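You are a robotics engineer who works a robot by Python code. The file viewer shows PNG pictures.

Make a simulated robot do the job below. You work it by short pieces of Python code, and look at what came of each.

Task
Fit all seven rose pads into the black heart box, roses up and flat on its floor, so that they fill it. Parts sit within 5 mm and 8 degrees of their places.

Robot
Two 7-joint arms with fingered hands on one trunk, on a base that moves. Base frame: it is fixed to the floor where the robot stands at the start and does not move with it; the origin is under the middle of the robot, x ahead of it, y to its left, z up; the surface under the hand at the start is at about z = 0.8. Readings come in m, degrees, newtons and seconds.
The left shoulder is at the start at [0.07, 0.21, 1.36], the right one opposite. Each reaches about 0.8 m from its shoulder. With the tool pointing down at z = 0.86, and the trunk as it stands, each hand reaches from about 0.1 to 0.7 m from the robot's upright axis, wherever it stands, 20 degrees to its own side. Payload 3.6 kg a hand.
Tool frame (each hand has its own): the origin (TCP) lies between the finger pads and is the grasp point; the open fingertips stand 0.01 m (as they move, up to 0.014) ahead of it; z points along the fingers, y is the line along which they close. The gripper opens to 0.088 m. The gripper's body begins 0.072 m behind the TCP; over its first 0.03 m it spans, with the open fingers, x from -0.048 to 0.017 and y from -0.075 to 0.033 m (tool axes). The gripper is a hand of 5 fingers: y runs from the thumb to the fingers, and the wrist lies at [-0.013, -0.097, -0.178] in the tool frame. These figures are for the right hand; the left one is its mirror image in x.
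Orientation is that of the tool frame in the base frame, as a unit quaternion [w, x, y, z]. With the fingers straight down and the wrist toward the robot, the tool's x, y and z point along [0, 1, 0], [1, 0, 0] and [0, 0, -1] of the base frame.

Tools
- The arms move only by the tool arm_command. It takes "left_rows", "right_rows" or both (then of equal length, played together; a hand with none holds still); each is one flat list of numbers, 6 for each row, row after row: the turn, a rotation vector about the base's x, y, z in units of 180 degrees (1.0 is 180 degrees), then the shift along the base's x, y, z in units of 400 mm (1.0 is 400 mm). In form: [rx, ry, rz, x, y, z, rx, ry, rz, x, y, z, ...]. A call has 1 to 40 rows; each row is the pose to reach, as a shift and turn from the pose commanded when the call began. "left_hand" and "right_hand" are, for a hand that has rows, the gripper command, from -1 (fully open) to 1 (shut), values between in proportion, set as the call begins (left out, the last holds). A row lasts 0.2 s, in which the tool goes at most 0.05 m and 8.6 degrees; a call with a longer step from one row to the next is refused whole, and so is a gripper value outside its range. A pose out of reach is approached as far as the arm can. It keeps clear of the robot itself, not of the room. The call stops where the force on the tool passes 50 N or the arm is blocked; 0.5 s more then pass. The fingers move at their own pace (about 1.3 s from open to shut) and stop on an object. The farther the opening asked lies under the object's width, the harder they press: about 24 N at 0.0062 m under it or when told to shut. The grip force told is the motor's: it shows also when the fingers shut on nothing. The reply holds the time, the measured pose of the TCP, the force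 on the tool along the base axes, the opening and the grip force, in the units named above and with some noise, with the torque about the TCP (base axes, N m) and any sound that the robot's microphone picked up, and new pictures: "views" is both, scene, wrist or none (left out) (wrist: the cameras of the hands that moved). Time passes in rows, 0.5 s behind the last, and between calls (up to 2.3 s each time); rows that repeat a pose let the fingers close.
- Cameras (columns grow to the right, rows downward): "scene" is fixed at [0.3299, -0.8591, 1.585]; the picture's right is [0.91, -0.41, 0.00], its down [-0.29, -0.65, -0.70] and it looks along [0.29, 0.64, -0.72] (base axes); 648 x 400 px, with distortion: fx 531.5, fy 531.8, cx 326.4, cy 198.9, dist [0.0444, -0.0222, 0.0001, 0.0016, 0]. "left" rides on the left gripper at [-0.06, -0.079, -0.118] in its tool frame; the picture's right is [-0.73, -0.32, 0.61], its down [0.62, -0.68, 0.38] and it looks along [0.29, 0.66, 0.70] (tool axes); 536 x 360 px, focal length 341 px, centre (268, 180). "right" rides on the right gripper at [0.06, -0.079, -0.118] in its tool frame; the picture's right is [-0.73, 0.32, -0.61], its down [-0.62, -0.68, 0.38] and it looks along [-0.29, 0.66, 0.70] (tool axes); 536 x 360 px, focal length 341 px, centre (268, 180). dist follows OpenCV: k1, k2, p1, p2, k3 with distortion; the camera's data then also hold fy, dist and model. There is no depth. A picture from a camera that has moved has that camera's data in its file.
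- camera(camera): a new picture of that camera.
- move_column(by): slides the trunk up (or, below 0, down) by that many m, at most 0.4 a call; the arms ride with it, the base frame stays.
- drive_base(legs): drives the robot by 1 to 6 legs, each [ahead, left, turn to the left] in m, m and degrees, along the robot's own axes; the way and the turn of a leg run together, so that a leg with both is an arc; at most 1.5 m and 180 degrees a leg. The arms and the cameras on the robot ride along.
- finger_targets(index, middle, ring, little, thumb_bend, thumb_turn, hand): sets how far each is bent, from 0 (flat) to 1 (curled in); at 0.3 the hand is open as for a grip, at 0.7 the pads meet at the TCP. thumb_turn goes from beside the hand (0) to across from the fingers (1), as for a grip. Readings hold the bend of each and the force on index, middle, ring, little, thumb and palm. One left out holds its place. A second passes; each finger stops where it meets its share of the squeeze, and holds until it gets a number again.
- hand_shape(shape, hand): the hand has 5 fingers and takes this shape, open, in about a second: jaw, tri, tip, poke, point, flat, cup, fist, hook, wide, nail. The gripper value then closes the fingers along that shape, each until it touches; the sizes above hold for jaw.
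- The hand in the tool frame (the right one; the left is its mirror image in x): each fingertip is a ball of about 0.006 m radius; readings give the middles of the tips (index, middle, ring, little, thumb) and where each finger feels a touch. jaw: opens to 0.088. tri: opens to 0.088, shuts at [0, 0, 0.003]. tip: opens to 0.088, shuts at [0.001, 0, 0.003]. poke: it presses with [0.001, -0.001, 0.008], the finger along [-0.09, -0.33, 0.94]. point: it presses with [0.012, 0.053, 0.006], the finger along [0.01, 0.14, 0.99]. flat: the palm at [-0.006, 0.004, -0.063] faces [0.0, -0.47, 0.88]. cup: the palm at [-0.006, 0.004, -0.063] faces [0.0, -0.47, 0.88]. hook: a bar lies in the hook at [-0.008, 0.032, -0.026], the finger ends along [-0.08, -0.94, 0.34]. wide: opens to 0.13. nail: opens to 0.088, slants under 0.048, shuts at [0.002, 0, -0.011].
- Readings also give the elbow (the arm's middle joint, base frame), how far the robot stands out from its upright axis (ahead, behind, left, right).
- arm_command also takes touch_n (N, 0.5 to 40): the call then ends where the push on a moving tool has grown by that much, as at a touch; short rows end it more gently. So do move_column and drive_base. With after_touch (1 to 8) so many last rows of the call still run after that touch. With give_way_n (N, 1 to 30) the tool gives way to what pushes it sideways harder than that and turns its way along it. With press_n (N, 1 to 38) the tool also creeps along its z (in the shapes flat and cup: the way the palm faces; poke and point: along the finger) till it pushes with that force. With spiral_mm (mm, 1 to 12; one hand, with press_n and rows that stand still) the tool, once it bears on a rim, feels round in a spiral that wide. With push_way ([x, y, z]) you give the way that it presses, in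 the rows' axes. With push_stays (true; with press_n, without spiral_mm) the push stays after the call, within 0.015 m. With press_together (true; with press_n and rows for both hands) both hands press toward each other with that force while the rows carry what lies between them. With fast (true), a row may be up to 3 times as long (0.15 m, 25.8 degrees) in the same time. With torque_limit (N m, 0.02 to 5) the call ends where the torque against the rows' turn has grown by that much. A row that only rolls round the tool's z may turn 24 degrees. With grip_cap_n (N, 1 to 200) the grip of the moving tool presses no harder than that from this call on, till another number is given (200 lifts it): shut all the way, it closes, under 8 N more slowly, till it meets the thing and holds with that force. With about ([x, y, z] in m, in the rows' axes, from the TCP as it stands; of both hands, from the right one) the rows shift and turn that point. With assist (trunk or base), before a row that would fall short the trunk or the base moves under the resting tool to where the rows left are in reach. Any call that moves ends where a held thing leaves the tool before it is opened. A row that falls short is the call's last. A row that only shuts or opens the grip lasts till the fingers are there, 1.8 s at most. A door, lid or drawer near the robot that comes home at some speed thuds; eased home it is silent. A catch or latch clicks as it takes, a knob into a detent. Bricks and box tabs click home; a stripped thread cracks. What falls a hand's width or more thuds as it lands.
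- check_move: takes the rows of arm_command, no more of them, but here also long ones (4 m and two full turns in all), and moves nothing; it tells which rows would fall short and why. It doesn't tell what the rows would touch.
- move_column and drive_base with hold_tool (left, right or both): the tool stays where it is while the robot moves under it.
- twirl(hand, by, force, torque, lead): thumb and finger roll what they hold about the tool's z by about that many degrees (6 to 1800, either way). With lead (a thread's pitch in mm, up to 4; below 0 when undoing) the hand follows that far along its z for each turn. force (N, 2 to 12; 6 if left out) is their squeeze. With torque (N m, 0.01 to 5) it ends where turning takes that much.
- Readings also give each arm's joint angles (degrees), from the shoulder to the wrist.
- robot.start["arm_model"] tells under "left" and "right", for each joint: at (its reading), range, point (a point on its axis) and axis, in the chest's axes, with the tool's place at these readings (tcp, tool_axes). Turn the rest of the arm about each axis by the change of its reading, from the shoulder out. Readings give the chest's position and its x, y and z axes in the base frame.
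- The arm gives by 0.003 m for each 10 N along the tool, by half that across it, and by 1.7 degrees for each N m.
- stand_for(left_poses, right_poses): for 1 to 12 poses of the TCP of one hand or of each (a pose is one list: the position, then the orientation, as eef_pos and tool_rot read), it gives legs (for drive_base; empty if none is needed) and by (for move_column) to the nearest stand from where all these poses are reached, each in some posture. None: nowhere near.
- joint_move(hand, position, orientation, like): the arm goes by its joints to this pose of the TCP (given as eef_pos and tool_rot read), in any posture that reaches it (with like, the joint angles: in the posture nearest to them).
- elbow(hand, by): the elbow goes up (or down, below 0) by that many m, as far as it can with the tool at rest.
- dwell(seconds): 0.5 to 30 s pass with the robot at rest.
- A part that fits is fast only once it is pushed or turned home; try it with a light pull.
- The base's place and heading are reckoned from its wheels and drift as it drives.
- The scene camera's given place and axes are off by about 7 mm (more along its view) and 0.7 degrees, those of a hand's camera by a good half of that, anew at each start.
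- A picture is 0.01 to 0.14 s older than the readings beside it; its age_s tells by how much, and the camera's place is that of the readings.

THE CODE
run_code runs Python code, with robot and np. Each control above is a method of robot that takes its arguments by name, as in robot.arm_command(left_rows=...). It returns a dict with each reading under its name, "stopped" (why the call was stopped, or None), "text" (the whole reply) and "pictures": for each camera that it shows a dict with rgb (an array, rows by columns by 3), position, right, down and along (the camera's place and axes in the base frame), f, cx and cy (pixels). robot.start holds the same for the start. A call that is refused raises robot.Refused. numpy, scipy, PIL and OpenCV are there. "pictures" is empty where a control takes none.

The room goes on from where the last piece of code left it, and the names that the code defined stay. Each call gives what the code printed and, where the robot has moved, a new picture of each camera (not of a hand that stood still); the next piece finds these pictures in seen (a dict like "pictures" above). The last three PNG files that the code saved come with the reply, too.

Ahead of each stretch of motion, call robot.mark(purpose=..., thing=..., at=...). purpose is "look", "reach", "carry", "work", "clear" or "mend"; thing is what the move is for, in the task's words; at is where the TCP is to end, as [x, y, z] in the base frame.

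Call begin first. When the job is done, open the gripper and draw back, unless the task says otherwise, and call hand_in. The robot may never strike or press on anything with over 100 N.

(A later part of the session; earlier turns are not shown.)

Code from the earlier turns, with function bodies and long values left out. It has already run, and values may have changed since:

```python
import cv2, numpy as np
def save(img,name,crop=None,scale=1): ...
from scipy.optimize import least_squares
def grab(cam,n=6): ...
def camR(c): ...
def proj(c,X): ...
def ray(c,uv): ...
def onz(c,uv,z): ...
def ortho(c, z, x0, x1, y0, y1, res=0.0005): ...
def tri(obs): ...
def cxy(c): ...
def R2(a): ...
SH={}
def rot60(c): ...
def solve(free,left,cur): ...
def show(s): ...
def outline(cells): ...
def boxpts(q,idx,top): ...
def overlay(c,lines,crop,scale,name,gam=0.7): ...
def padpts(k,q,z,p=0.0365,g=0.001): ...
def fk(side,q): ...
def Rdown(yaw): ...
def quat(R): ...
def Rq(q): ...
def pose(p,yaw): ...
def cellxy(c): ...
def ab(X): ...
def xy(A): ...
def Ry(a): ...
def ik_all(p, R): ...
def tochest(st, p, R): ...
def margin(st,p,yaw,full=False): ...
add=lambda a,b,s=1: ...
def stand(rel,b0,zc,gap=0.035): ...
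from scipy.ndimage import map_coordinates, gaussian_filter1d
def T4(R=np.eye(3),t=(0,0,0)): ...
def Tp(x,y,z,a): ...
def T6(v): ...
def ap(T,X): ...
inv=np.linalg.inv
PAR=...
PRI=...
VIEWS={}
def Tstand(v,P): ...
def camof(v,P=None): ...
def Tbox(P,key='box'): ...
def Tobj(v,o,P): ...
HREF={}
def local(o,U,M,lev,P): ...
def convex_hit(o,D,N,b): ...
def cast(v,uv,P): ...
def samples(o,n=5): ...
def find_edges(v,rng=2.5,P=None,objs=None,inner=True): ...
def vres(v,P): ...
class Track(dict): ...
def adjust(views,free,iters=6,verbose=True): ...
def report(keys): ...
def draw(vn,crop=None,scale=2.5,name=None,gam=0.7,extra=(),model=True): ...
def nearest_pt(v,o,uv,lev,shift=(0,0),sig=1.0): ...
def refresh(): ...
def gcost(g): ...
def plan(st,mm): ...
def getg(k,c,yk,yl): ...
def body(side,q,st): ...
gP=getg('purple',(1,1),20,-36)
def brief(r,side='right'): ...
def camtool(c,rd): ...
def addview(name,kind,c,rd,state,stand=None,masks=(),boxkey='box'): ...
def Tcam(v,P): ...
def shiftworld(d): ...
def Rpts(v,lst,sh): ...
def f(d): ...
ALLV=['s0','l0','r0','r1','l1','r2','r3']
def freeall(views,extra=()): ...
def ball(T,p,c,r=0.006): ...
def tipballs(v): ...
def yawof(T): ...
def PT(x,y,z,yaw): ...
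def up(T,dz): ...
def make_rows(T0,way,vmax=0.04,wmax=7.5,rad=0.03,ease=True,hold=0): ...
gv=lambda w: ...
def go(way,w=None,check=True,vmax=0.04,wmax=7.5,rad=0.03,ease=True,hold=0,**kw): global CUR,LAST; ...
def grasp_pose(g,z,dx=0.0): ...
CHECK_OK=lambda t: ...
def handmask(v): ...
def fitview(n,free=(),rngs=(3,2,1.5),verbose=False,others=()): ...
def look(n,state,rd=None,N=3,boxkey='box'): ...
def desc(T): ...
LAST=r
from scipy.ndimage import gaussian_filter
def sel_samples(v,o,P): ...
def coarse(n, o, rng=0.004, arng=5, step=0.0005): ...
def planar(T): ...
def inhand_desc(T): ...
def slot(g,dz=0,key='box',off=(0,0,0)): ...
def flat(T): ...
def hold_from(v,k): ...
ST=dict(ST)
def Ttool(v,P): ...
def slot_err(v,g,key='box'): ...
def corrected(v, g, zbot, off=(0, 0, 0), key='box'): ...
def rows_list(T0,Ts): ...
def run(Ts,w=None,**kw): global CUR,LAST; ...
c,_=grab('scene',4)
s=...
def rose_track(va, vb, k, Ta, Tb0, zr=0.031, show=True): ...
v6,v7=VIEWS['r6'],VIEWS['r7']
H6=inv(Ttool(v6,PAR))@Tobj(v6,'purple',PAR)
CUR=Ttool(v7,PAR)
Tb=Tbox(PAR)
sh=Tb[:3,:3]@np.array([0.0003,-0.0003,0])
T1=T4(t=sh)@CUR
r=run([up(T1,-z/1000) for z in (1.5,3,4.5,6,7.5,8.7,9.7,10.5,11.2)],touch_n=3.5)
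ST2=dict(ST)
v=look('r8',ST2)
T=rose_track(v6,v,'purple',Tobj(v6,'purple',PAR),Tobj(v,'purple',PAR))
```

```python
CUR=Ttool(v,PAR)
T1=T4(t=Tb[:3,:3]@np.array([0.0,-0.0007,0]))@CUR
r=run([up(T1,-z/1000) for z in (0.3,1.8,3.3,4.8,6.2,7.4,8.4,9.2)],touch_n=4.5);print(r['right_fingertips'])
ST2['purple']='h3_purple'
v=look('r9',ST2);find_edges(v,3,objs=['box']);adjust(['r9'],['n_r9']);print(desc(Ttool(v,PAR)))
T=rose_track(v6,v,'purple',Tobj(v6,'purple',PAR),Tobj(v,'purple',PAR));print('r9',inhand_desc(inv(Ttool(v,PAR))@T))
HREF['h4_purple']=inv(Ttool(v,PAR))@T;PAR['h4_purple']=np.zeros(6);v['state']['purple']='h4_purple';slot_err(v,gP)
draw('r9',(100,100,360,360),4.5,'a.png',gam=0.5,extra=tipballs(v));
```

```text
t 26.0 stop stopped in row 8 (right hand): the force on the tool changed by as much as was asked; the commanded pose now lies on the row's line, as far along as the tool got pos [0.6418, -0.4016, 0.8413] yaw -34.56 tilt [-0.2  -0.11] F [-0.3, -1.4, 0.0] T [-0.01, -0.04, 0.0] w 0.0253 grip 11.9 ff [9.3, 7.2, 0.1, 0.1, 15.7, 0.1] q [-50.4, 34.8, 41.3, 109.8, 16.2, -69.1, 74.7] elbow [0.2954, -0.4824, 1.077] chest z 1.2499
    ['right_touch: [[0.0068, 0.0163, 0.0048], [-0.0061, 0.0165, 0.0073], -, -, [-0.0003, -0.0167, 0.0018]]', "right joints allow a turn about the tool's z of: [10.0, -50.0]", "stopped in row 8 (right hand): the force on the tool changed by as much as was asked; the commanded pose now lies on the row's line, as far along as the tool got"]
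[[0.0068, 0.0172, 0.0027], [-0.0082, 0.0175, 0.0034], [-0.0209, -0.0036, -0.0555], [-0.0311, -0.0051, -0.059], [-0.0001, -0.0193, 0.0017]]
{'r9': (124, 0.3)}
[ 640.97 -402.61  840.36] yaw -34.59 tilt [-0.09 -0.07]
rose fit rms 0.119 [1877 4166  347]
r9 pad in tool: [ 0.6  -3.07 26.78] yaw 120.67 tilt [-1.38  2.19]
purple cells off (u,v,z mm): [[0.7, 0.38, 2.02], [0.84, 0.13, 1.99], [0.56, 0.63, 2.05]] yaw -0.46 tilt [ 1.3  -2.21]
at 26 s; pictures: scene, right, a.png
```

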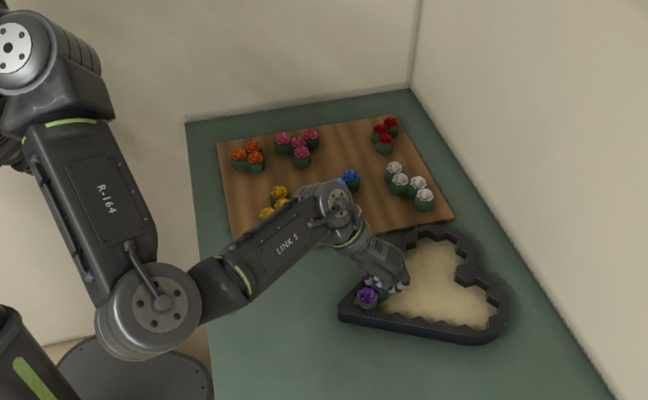

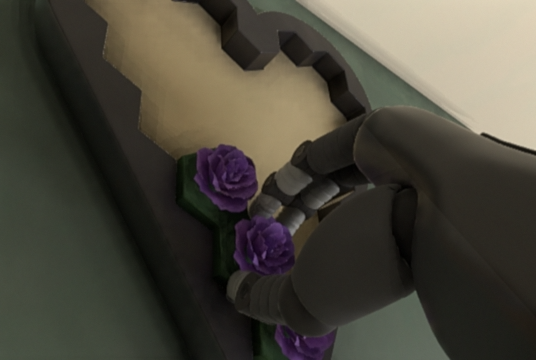

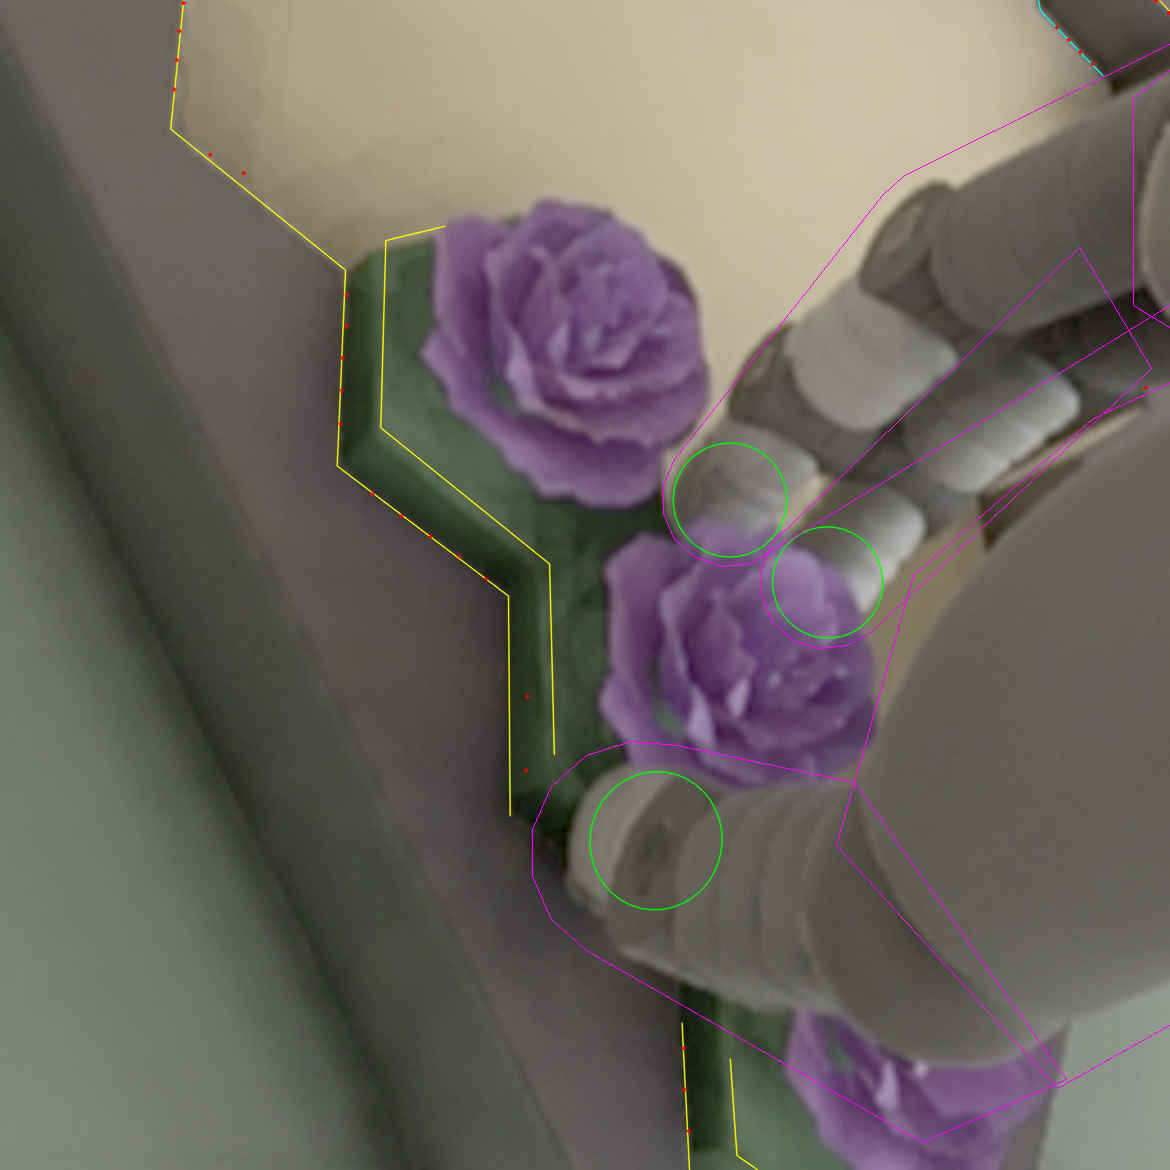

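```python
_vres=vres
def vres(v,P):
    r=_vres(v,P)
    return np.concatenate([r]+[np.atleast_1d(f(v,P)) for f in v.get('cons',[])])
def gripcons(k,g,yc,sig=0.0004):
    pt=np.r_[g['loc'],0.018]
    return lambda v,P:(ap(inv(Ttool(v,P))@Tobj(v,k,P),pt)[0,1]-yc)/sig
VIEWS['r5']['cons']=[gripcons('purple',gP,-0.0005)];VIEWS['r6']['cons']=[gripcons('purple',gP,-0.0012)]
ALLV+=['r5'];EXTRA=['h_purple','b2_purple']
PRI['h_purple']=(np.zeros(6),np.array([.003,.003,.003,.015,.015,.03]))
adjust(ALLV,freeall(ALLV,EXTRA),10);report(['right','zb','zf','p','g','h','hr','gw','box','b_white']+['n_'+n for n in ALLV if n[0]=='r'])
for n in ('r5','r6'): print(inhand_desc(inv(Ttool(VIEWS[n],PAR))@Tobj(VIEWS[n],'purple',PAR)))
refresh();gW=getg('white',(4,3),-40,24);print(gW['pk'],gW['yk'],gW['yl'],gW['rot'])
adjust(['r9'],['n_r9']);CUR=Ttool(VIEWS['r9'],PAR);print(desc(CUR))
Tw=grasp_pose(gW,0.872);go([up(CUR,0.045),up(Tw,0.013),Tw],check='only')
```

```text
{'s0': (562, 0.23), 'l0': (314, 0.3), 'r0': (284, 0.24), 'r1': (205, 0.22), 'l1': (289, 0.32), 'r2': (275, 0.24), 'r3': (203, 0.26), 'r4': (77, 0.2), 'r6': (202, 0.27), 's6': (272, 0.21), 'r5': (40, 0.23)}
right [-0.61 -1.42  2.86 -3.96 -2.66 -2.67] +- [0.32 0.35 0.63 1.41 1.15 1.48]
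zb [809.38] +- [0.69]
zf [811.11] +- [0.71]
p [36.02] +- [0.07]
g [0.66] +- [0.05]
h [22.61] +- [0.13]
hr [19.03] +- [0.12]
gw [0.33] +- [0.06]
box [ 605.72 -416.2   -83.59] +- [0.64 0.63 2.02]
b_white [ 793.57 -189.64 -148.73] +- [0.58 0.5  3.12]
n_r0 [ 0.47 -0.24  0.01  1.79  0.92 -0.37] +- [0.6  0.6  0.5  1.06 1.13 1.26]
n_r1 [-0.3   0.15  0.1   0.02  0.04  0.54] +- [0.6  0.61 0.53 1.12 1.24 1.27]
n_r2 [-0.92 -0.45 -0.81 -0.47 -1.08 -0.42] +- [0.44 0.45 0.42 1.26 1.25 0.97]
n_r3 [ 0.89  0.06  0.68 -0.19  0.38  0.42] +- [0.39 0.41 0.37 1.3  1.28 0.98]
n_r4 [-0.22 -0.35 -0.15 -0.41  0.05  0.31] +- [0.43 0.44 0.42 1.42 1.43 1.09]
n_r6 [ 0.16 -0.25  0.09 -0.1  -0.84  0.23] +- [0.6  0.59 0.4  1.07 1.13 1.09]
n_r5 [ 0.13  0.72 -0.08 -0.07  0.3  -0.71] +- [0.49 0.49 0.55 1.49 1.48 1.33]
pad in tool: [ 0.13 -0.61 22.96] yaw 118.92 tilt [0.12 0.06]
pad in tool: [ 0.06 -2.34 21.93] yaw 120.34 tilt [0.73 0.39]
[ 0.8077 -0.2009] -38.52167116310167 25.21070194192933 1
{'r9': (124, 0.3)}
[ 640.92 -402.31  840.31] yaw -34.59 tilt [-0.09 -0.07]
CHECK 10 every row is in reach
right fingertips at the last pose, as now bent (base frame): [[0.826, -0.206, 0.869], [0.817, -0.218, 0.869], [0.792, -0.215, 0.927], [0.785, -0.222, 0.931], [0.793, -0.189, 0.87]]
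at 26 s; pictures: scene
```

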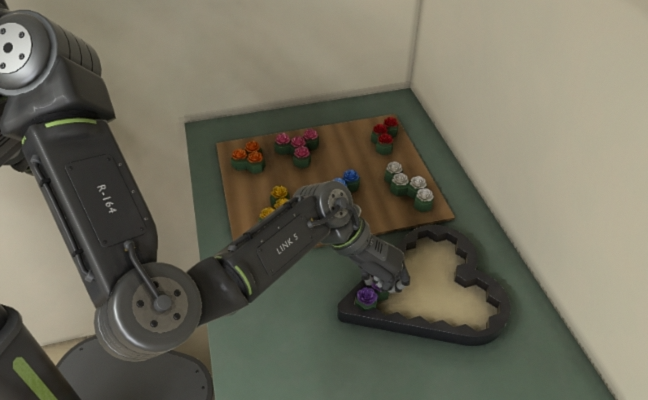

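```python
def go2(way,w,pre=2,**kw):
    # let go (a short stand while the fingers open), then follow the way
    global CUR,LAST
    rows=[0.]*(6*pre)+make_rows(CUR,way,kw.pop('vmax',0.04),7.5,kw.pop('rad',0.02),True,kw.pop('hold',1))
    t=robot.check_move(right_rows=rows)['text']
    if not CHECK_OK(t): print(t);return None
    r=robot.arm_command(right_rows=rows,right_hand=gv(w),**kw);LAST=r;CUR=way[-1].copy();print(len(rows)//6,'rows',end=' ');brief(r);return r
Tw=grasp_pose(gW,0.868,0.001)
robot.mark(purpose='reach',thing='white rose pad',at=[float(x) for x in up(Tw,-0.04)[:3,3]])
r=go2([up(CUR,0.042),up(Tw,0.014),Tw],0.084);print(r['right_fingertips'])
def place_key(g):
    key='x_'+g['k'];h=cxy([g['h']])[0]*0.036;PAR[key]=np.array([h[0],h[1],g['rot']*np.pi/3]);PRI[key]=(PAR[key].copy(),np.array([.002,.002,.03]));ST[g['k']]=key;return key
place_key(gP)
v=look('r10',ST);fitview('r10');draw('r10',None,2.5,'a.png',extra=tipballs(v));
c,_=grab('scene',4);s=addview('s10','scene',c,LAST,ST,masks=[]);draw('s10',(325,210,525,360),6,'b.png');
```

```text
13 rows t 31.2 stop None pos [0.8098, -0.2011, 0.8677] yaw -38.20 tilt [-0.21 -0.1 ] F [0.3, -0.2, -0.4] T [-0.04, 0.03, 0.01] w 0.0814 grip 0.2 ff [0.0, 0.0, 0.0, 0.0, 0.1, 0.0] q [22.0, 64.8, -32.4, 75.7, 31.1, -78.3, 95.9] elbow [0.5199, -0.3424, 1.1223] chest z 1.248
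    ["right joints allow a turn about the tool's z of: [10.0, -60.0]"]
[[0.0074, 0.0453, 0.0032], [-0.0071, 0.0483, 0.0032], [-0.0205, -0.0066, -0.0466], [-0.0309, -0.0073, -0.0518], [0.0, -0.0489, 0.0014]]
{'r10': (79, 0.28)}
at 31 s; pictures: scene, right, a.png, b.png
```

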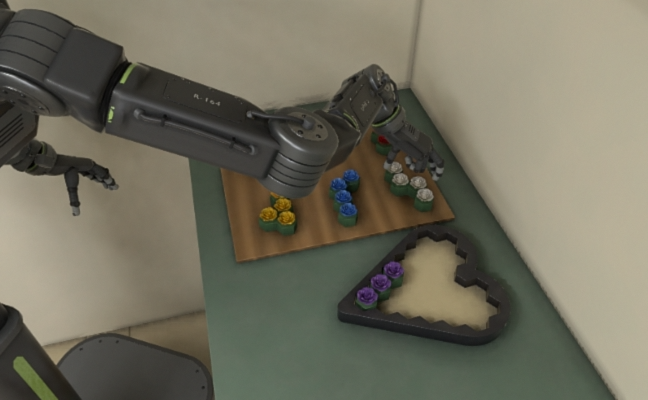

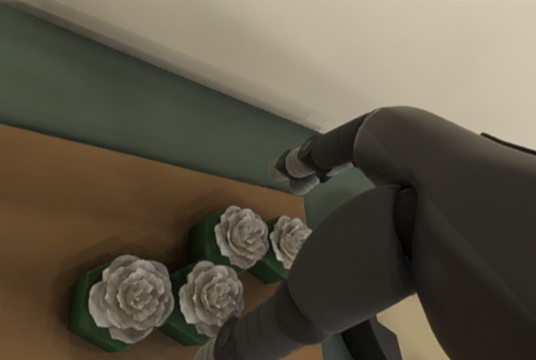

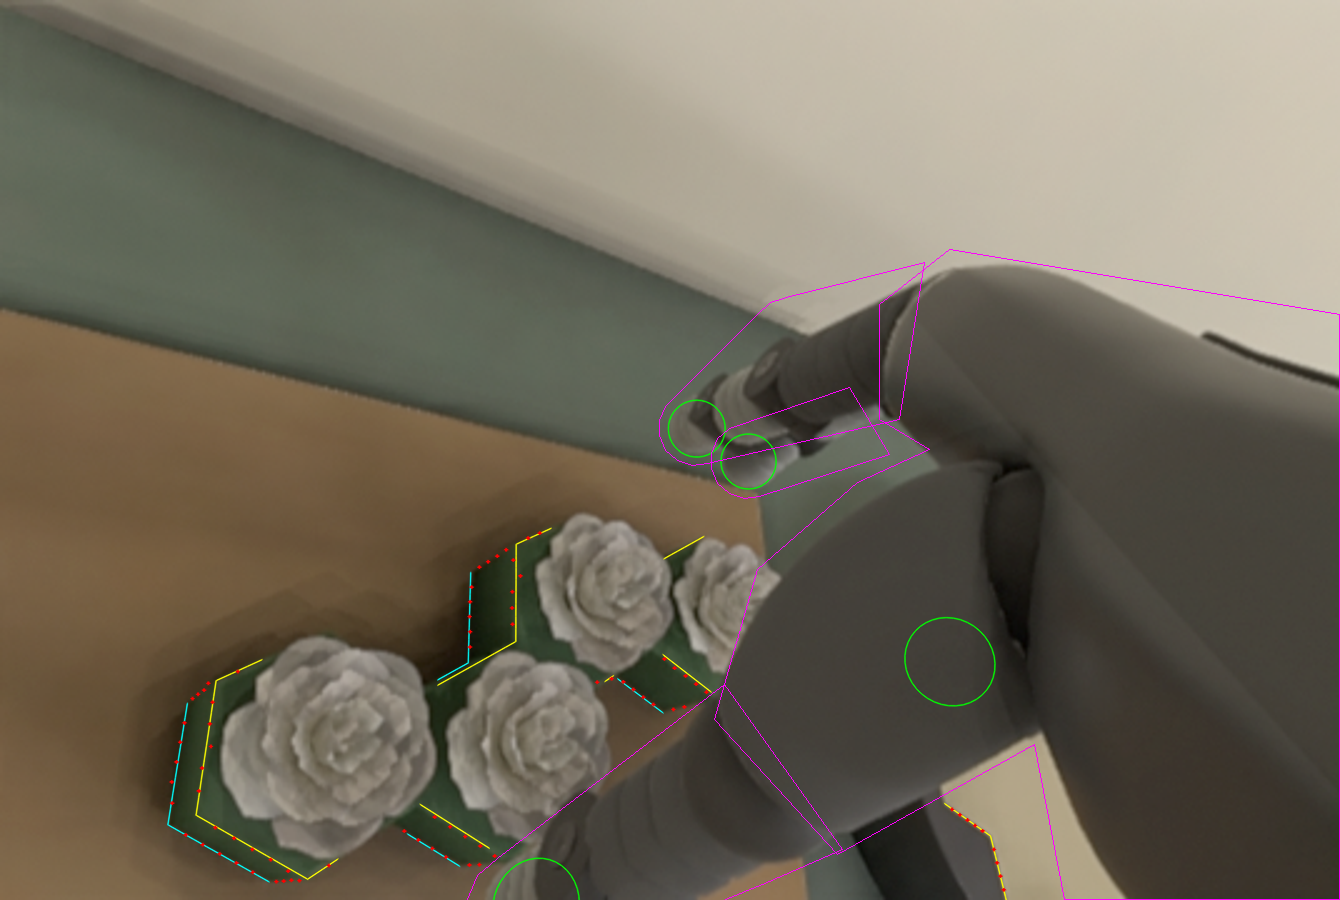

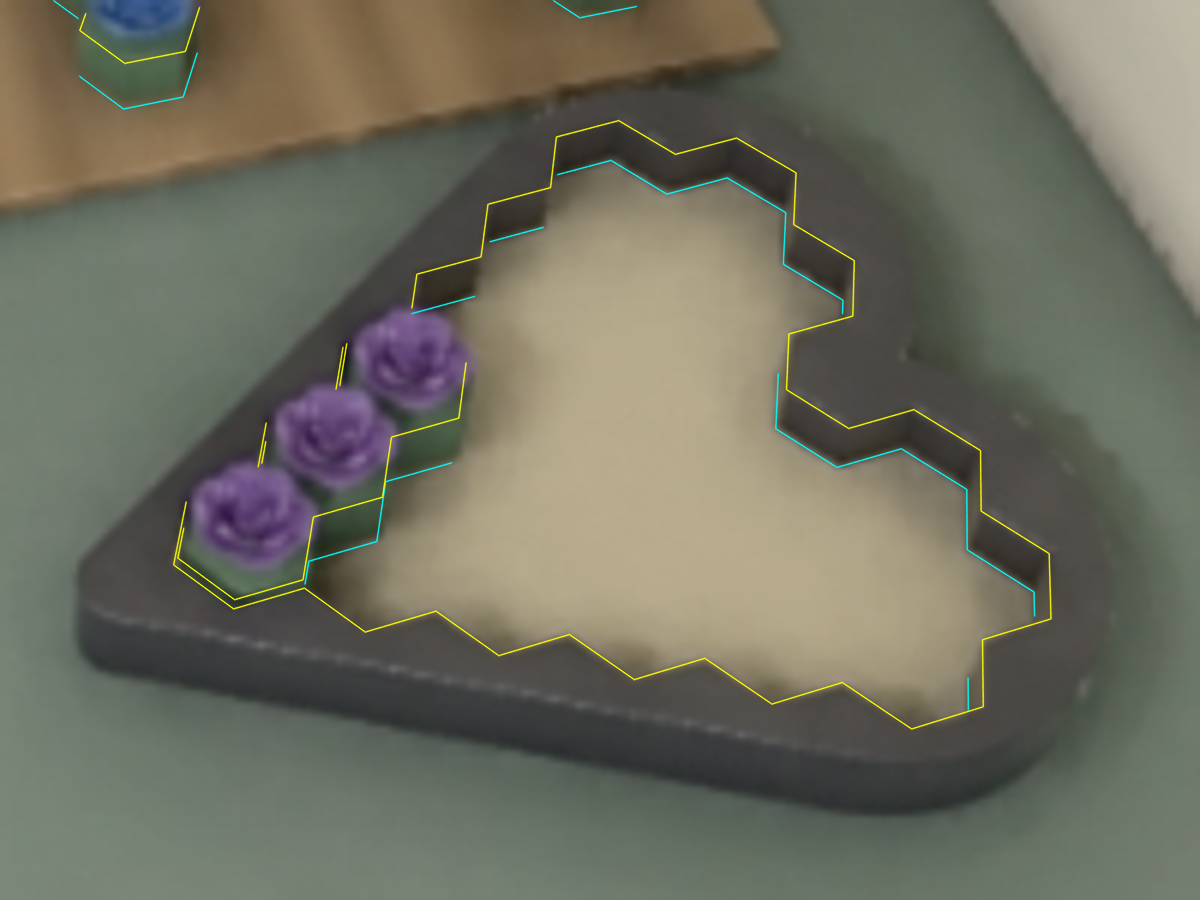

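```python
s['toolview']='r10'
def tray(sv,uv,xs):
    c=camof(sv);Ti=inv(Ttool(sv,PAR));o=ap(Ti,c['position'])[0];d=Ti[:3,:3]@ray(c,uv)[0]
    return [((o+d*(x-o[0])/d[0])*1000).round(1).tolist() for x in xs]
print(tray(VIEWS['s7'],(385.4,283.3),(-0.023,-0.03,-0.038)))
print(tray(VIEWS['s7'],(330+585/12,255+320/12),(-0.023,-0.03,-0.038)))
ex=[(ball(Ttool(s,PAR),p,camof(s)),(0,255,0),True) for p in np.array(LAST['right_fingertips'])]
draw('s10',(380,130,460,205),14,'a.png',gam=0.55,extra=ex,model=False)
s7=VIEWS['s7'];ex=[(ball(Ttool(s7,PAR),p,camof(s7)),(0,255,0),True) for p in np.array(s7['rd']['right_fingertips'])]
draw('s7',(345,240,420,310),14,'b.png',gam=0.55,extra=ex,model=False)
a=draw('s0',(325,190,375,235),10,None);b=draw('s10',(325,190,375,235),10,None);save(np.hstack([a,b]),'c.png')
```

```text
[[-23.0, 8.0, -26.5], [-30.0, 8.1, -36.0], [-38.0, 8.3, -46.9]]
[[-23.0, -2.8, -27.8], [-30.0, -2.5, -37.4], [-38.0, -2.2, -48.3]]
at 31 s; pictures: a.png, b.png, c.png
```

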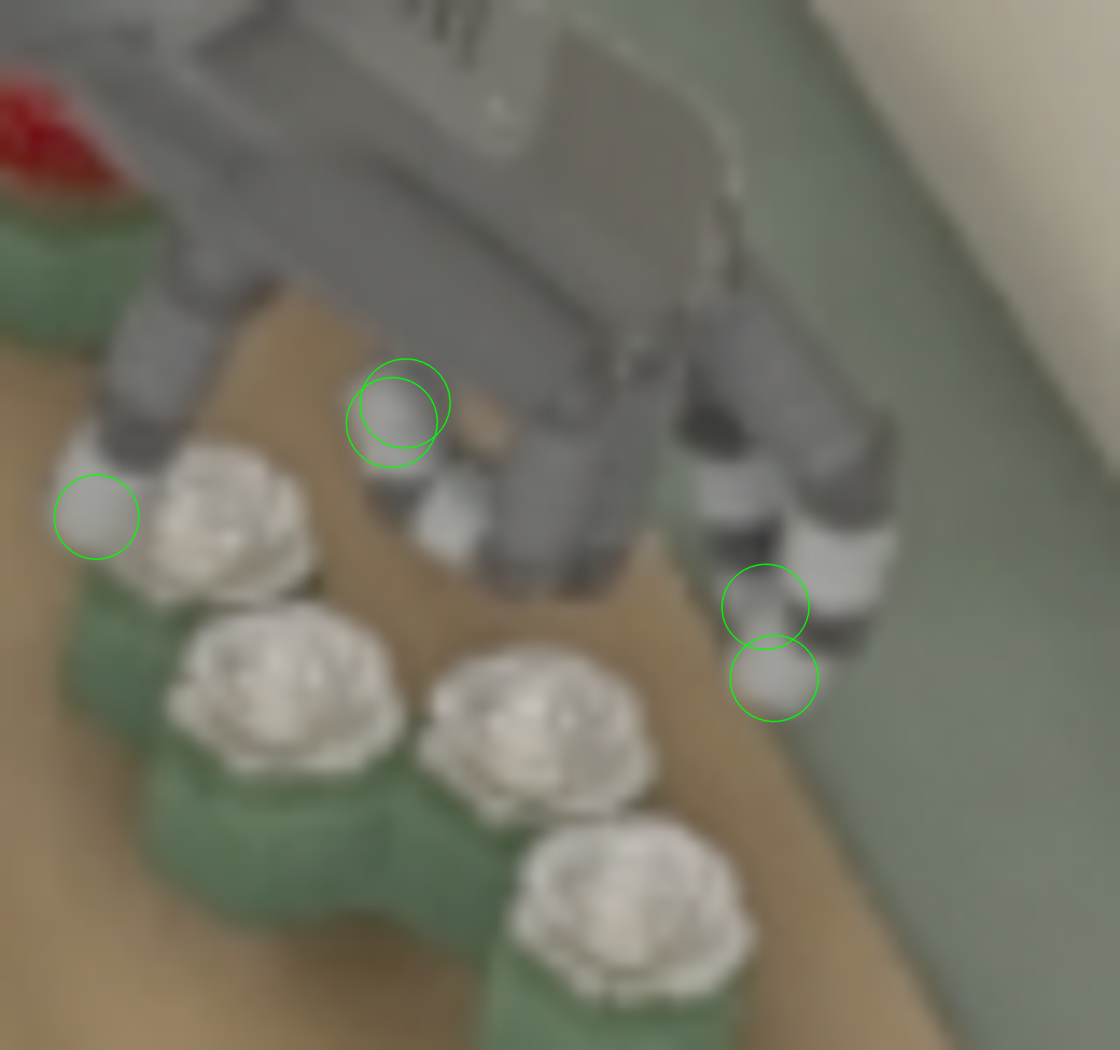

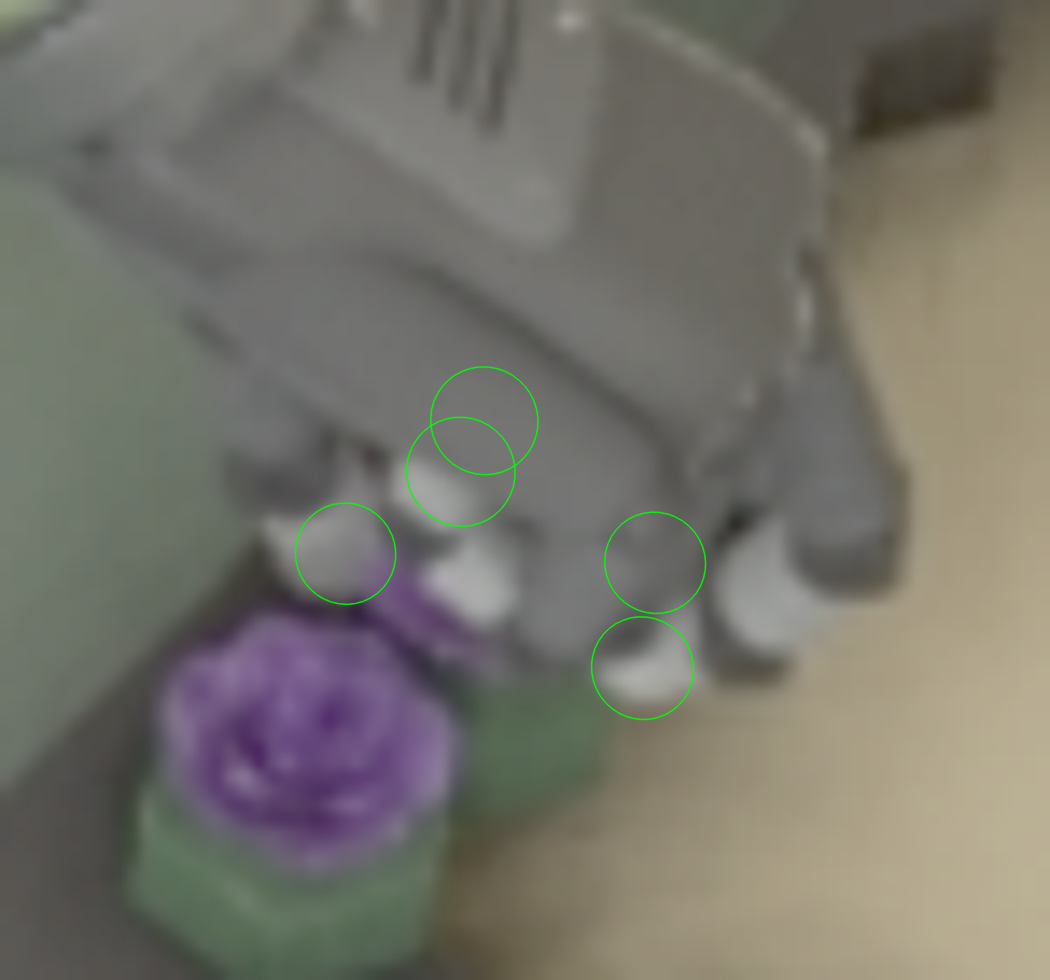

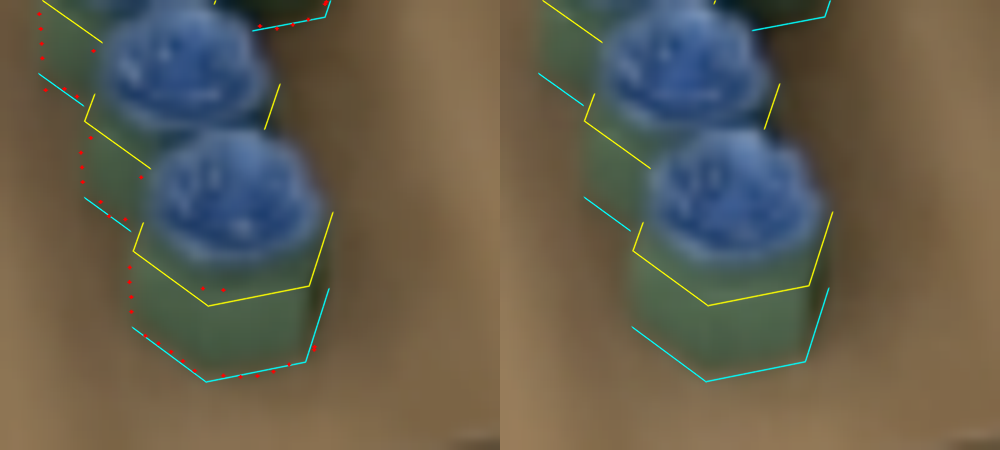

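```python
ALLV.append('r10');adjust(ALLV,freeall(ALLV,EXTRA),verbose=False);report(['right','zb','b_white','n_r10']);refresh()
GZ=0.018
def do_grip(vn,g,dx,cap=8,dy=0.0):
    global CUR,LAST
    k=g['k'];CUR=Ttool(VIEWS[vn],PAR);Tg=grasp_pose(g,PAR['zb'][0]+GZ,dx)@T4(t=(0,dy,0));print('from',desc(CUR),'to',desc(Tg))
    robot.mark(purpose='reach',thing=k+' rose pad',at=[float(x) for x in Tg[:3,3]])
    Tm=Tg.copy();Tm[2,3]=CUR[2,3]-0.012
    r=go([Tm,Tg],vmax=0.014,rad=0.005)
    if r is None or r['stopped']: return None
    r=robot.arm_command(right_rows=[0.]*6,right_hand=1.0,grip_cap_n=cap);LAST=r;brief(r);print(r['right_fingertips']);return r
def after_grip(n,g):
    k=g['k'];v=look(n,ST);key='b2_'+k;PAR[key]=PAR['b_'+k].copy();v['state'][k]=key
    PAR[key]=planar(Tobj(v,k,PAR)@coarse(n,k,0.005,4));fitview(n,[key]);print(desc(Ttool(v,PAR)));report(['b_'+k,key,'n_'+n])
    H=inv(Ttool(v,PAR))@Tobj(v,k,PAR);print(inhand_desc(H),'grip point',(ap(H,np.r_[g['loc'],0.0])*1000).round(2));return v
r=do_grip('r10',gW,0.001)
if r: v=after_grip('r11',gW);draw('r11',(20,100,400,360),3.5,'a.png',extra=tipballs(v),gam=0.6)
```

```text
right [-0.6  -1.54  2.81 -4.13 -2.84 -3.2 ] +- [0.32 0.34 0.6  1.35 1.13 1.45]
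zb [809.35] +- [0.64]
b_white [ 793.52 -189.54 -147.85] +- [0.48 0.44 2.34]
n_r10 [ 0.02  0.36 -0.53  0.71 -0.39 -0.46] +- [0.45 0.41 0.38 1.45 1.36 1.23]
from [ 808.83 -200.85  868.37] yaw -38.21 tilt [-0.21 -0.06] to [ 808.24 -199.95  827.35] yaw -38.47 tilt [0. 0.]
5 rows t 32.6 stop None pos [0.8085, -0.1995, 0.8263] yaw -38.82 tilt [-0.36 -0.05] F [-0.1, -0.5, -1.3] T [0.02, 0.01, -0.04] w 0.0814 grip 0.1 ff [0.0, 0.0, 0.0, 0.0, 0.1, 0.1] q [22.1, 59.9, -33.7, 69.0, 27.7, -74.0, 96.4] elbow [0.5175, -0.3308, 1.1037] chest z 1.248
    ["right joints allow a turn about the tool's z of: [50.0, -60.0]"]
t 33.9 stop None pos [0.8086, -0.1994, 0.8264] yaw -38.67 tilt [-0.46 -0.1 ] F [0.2, 0.4, 1.4] T [-0.02, 0.02, -0.01] w 0.0726 grip 8.1 ff [0.1, 1.9, 0.0, 0.0, 2.1, 0.0] q [22.1, 59.9, -33.7, 69.1, 27.6, -74.0, 96.5] elbow [0.5175, -0.3308, 1.1037] chest z 1.248
    ['right_touch: [-, [-0.0081, 0.034, 0.0023], -, -, [0.0003, -0.0371, -0.0004]]', "right joints allow a turn about the tool's z of: [50.0, -60.0]"]
[[0.0072, 0.0448, 0.0047], [-0.0077, 0.0381, 0.0036], [-0.0205, -0.0066, -0.0466], [-0.0309, -0.0073, -0.0518], [0.0001, -0.0423, 0.0019]]
coarse white 32 0.059 [-3.   2.5] 0.2
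{'r11': (45, 0.14)}
[ 807.38 -198.94  826.88] yaw -38.73 tilt [-0.37 -0.1 ]
b_white [ 793.52 -189.54 -147.85] +- [0.48 0.44 2.34]
b2_white [ 790.7  -186.8  -147.42] +- [0.71 0.71 3.02]
n_r11 [-0.   -0.   -0.16  0.2   0.2  -0.  ] +- [0.7  0.7  0.34 1.46 1.48 1.5 ]
pad in tool: [ -0.87 -20.54  17.62] yaw 59.72 tilt [-0.31 -0.23] grip point [[-0.79 -2.54 17.55]]
at 34 s; pictures: scene, right, a.png
```

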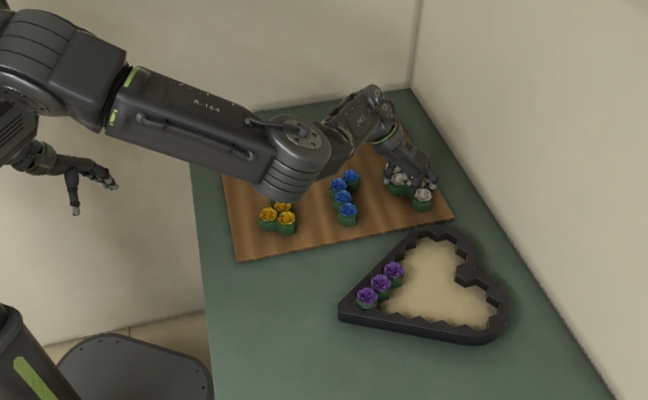

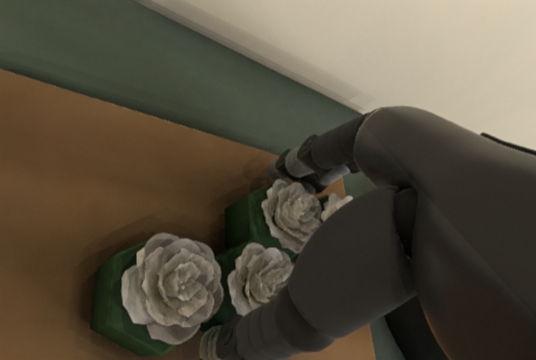

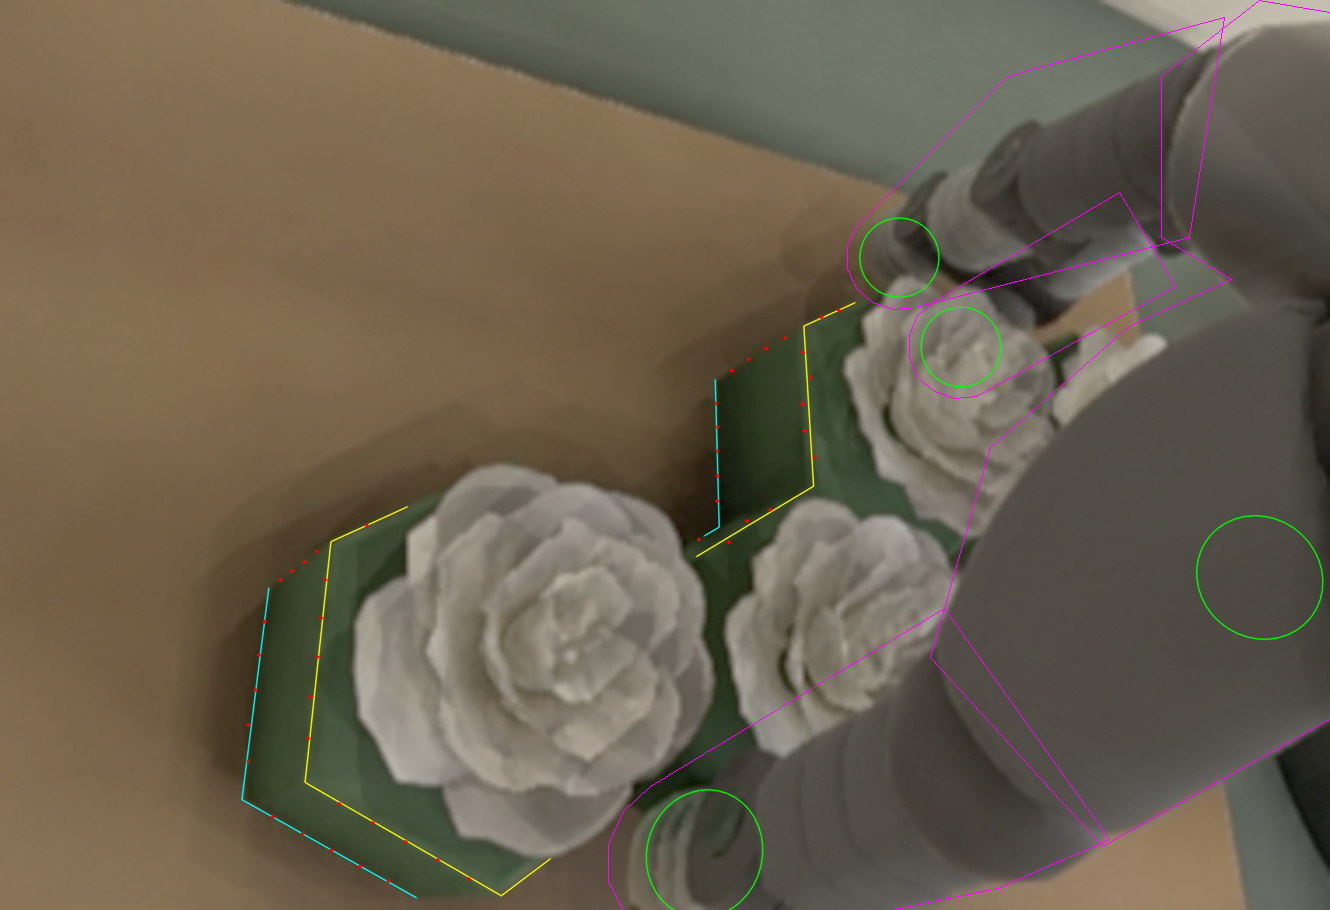

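```python
r=robot.dwell(seconds=0.6);LAST=r;brief(r);print(r['right_fingertips'],r['right_bend'])
```

```text
t 34.5 stop None pos [0.8087, -0.1996, 0.8264] yaw -38.67 tilt [-0.46 -0.1 ] F [-0.7, -0.4, -0.1] T [0.02, 0.01, -0.02] w 0.0714 grip 8.4 ff [0.4, 5.7, 0.1, 0.1, 5.9, 0.1] q [22.1, 59.9, -33.7, 69.1, 27.7, -74.0, 96.4] elbow [0.5175, -0.3308, 1.1037] chest z 1.248
    ['right_touch: [-, [-0.0084, 0.0351, 0.002], -, -, [0.0006, -0.0359, 0.0009]]']
[[0.006, 0.0405, 0.0041], [-0.0071, 0.0386, 0.0031], [-0.0214, -0.0052, -0.0514], [-0.0298, -0.0061, -0.0551], [0.0001, -0.0401, 0.0029]] [0.37, 0.4, 0.98, 1.0, 0.38, 0.98]
at 34 s; pictures: scene
```

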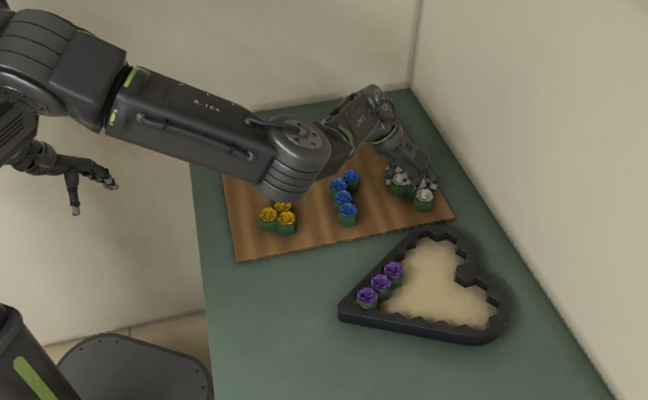

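```python
v=look('r12',ST);PAR['b3_white']=PAR['b2_white'].copy();v['state']['white']='b3_white'
PAR['b3_white']=planar(Tobj(v,'white',PAR)@coarse('r12','white',0.003,3));fitview('r12',['b3_white'])
H=inv(Ttool(v,PAR))@Tobj(v,'white',PAR);print(inhand_desc(H),'grip point',(ap(H,np.r_[gW['loc'],0.0])*1000).round(2))
def carry(vn,g,zh=0.041,zc=0.882):
    global CUR
    k=g['k'];ST[k]=hold_from(VIEWS[vn],k);CUR=Ttool(VIEWS[vn],PAR)
    Th=flat(slot(g,zh)@inv(HREF['h_'+k]));print('hover',desc(Th))
    robot.mark(purpose='carry',thing=k+' rose pad',at=[float(x) for x in up(Th,-zh)[:3,3]])
    r=go([up(CUR,zc-CUR[2,3]),up(Th,max(0.004,zc-Th[2,3])),Th],rad=0.012,hold=1)
    if r: print(r['right_fingertips'])
    return r
r=carry('r12',gW)
if r:
    v=look('r13',ST);draw('r13',None,2.5,'a.png',gam=0.6);
```

```text
coarse white 28 0.06 [ 2.5 -1. ] -0.2
{'r12': (48, 0.26)}
pad in tool: [ -0.48 -18.51  17.7 ] yaw 60.50 tilt [-0.32 -0.26] grip point [[-0.64 -0.51 17.62]]
hover [ 749.5  -381.98  869.67] yaw 25.73 tilt [0. 0.]
14 rows t 38.6 stop None pos [0.7506, -0.3815, 0.8697] yaw 25.73 tilt [-0.01  0.41] F [0.5, 0.4, 0.6] T [-0.02, -0.01, -0.02] w 0.0688 grip 8.2 ff [0.4, 5.6, 0.0, 0.1, 6.2, 0.0] q [57.1, 103.0, -111.1, 80.2, -3.2, 8.0, 107.7] elbow [0.4729, -0.4563, 1.263] chest z 1.2475
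    ['right_touch: [[0.0078, 0.0346, -0.0022], [-0.0075, 0.0349, 0.0029], -, -, [-0.0001, -0.0359, 0.0013]]', "right joints allow a turn about the tool's z of: [110.0, -60.0]"]
[[0.0069, 0.0402, 0.005], [-0.0081, 0.0378, 0.0027], [-0.0207, -0.0044, -0.0541], [-0.0312, -0.0054, -0.0594], [0.0002, -0.0414, 0.0018]]
at 39 s; pictures: scene, right, a.png
```

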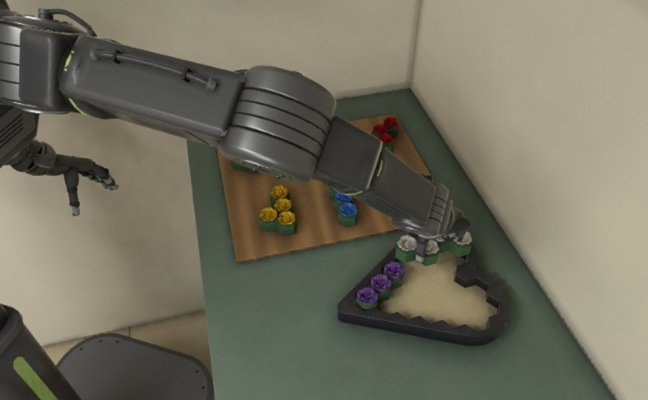

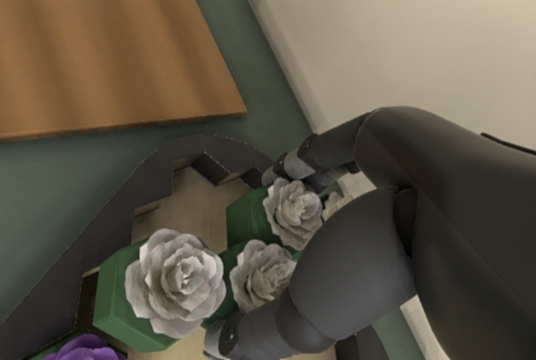

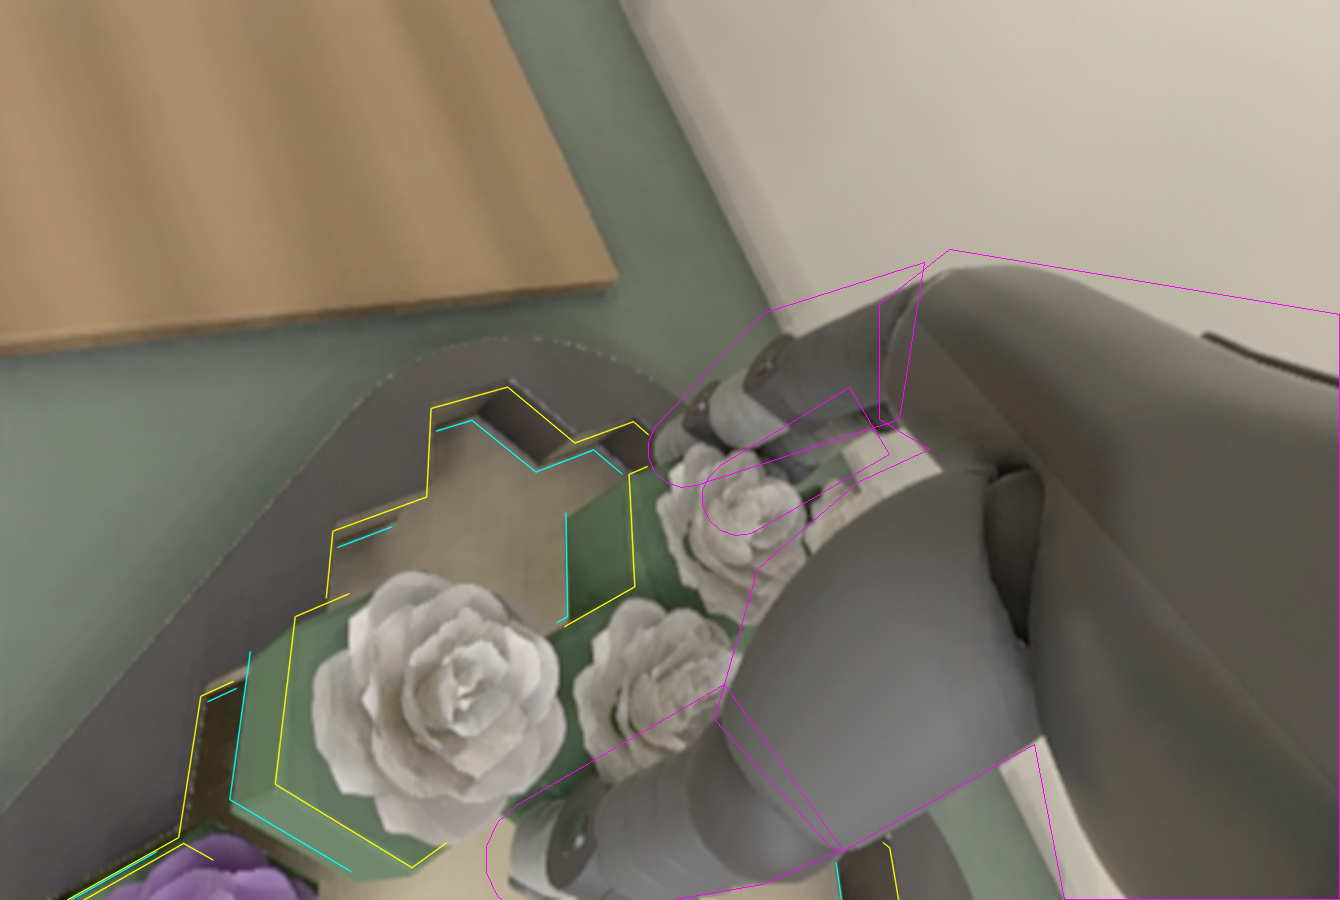

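```python
PAR['box1']=PAR['box'].copy();s=VIEWS['s10'];s['boxkey']='box1';s['masks']=[[(0,0),(140,0),(420,50),(450,185),(385,170),(320,200),(230,200),(0,170)]]
find_edges(s,1.5,objs=['box','purple']);adjust(['s10'],['box1','x_purple']);report(['box','box1','x_purple']);print(PRI['x_purple'][0]*1000);s['boxkey']='box'
c,_=grab('scene',5);s=addview('s13','scene',c,LAST,ST,masks=[[(0,0),(140,0),(340,70),(380,130),(455,190),(472,222),(468,236),(452,238),(445,252),(436,241),(426,243),(425,266),(414,266),(414,238),(380,215),(320,195),(190,170),(0,170)]]);s['toolview']='r13'
save((255*(s['img']/255.)**0.6).astype(np.uint8),'c.png',(380,210,490,290),10)
PRI['h_white']=(np.zeros(6),np.array([.002,.002,.001,.03,.03,.03]))
for rng in (4,2.5,1.5):
    find_edges(VIEWS['r13'],rng,inner=rng<2);find_edges(s,min(rng,2),objs=['box','white','purple'],inner=False);adjust(['r13','s13'],['n_r13','h_white','x_purple'],verbose=rng<2)
report(['n_r13','h_white','x_purple']);v=VIEWS['r13'];slot_err(v,gW);print(desc(Ttool(v,PAR)))
draw('r13',(20,130,380,360),3.6,'a.png',gam=0.6);draw('s13',(380,210,490,290),10,'b.png',gam=0.6);
```

```text
{'s10': (235, 0.17)}
box [ 605.69 -416.1   -83.2 ] +- [0.57 0.57 1.97]
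box1 [ 605.73 -415.9   -84.33] +- [0.13 0.24 1.53]
x_purple [  33.87   18.63 5226.68] +- [ 0.42  0.47 13.19]
[  31.1769   18.     5235.9878]
{'r13': (115, 0.27), 's13': (166, 0.2)}
n_r13 [-0.45 -1.89  0.11  1.65 -1.16  1.49] +- [0.09 0.2  0.28 1.33 1.34 1.17]
h_white [ -1.12  -0.28   0.53 -12.56  22.52   9.42] +- [0.09 0.1  0.24 4.35 5.75 1.67]
x_purple [  33.26   17.88 5223.39] +- [0.22 0.27 7.49]
white cells off (u,v,z mm): [[0.51, -0.22, 40.84], [0.38, -0.46, 40.61], [0.38, 0.01, 40.65], [0.51, 0.24, 40.88]] yaw 0.42 tilt [-0.05  0.67]
[ 750.39 -381.43  869.15] yaw 25.62 tilt [0.03 0.39]
at 39 s; pictures: c.png, a.png, b.png
```

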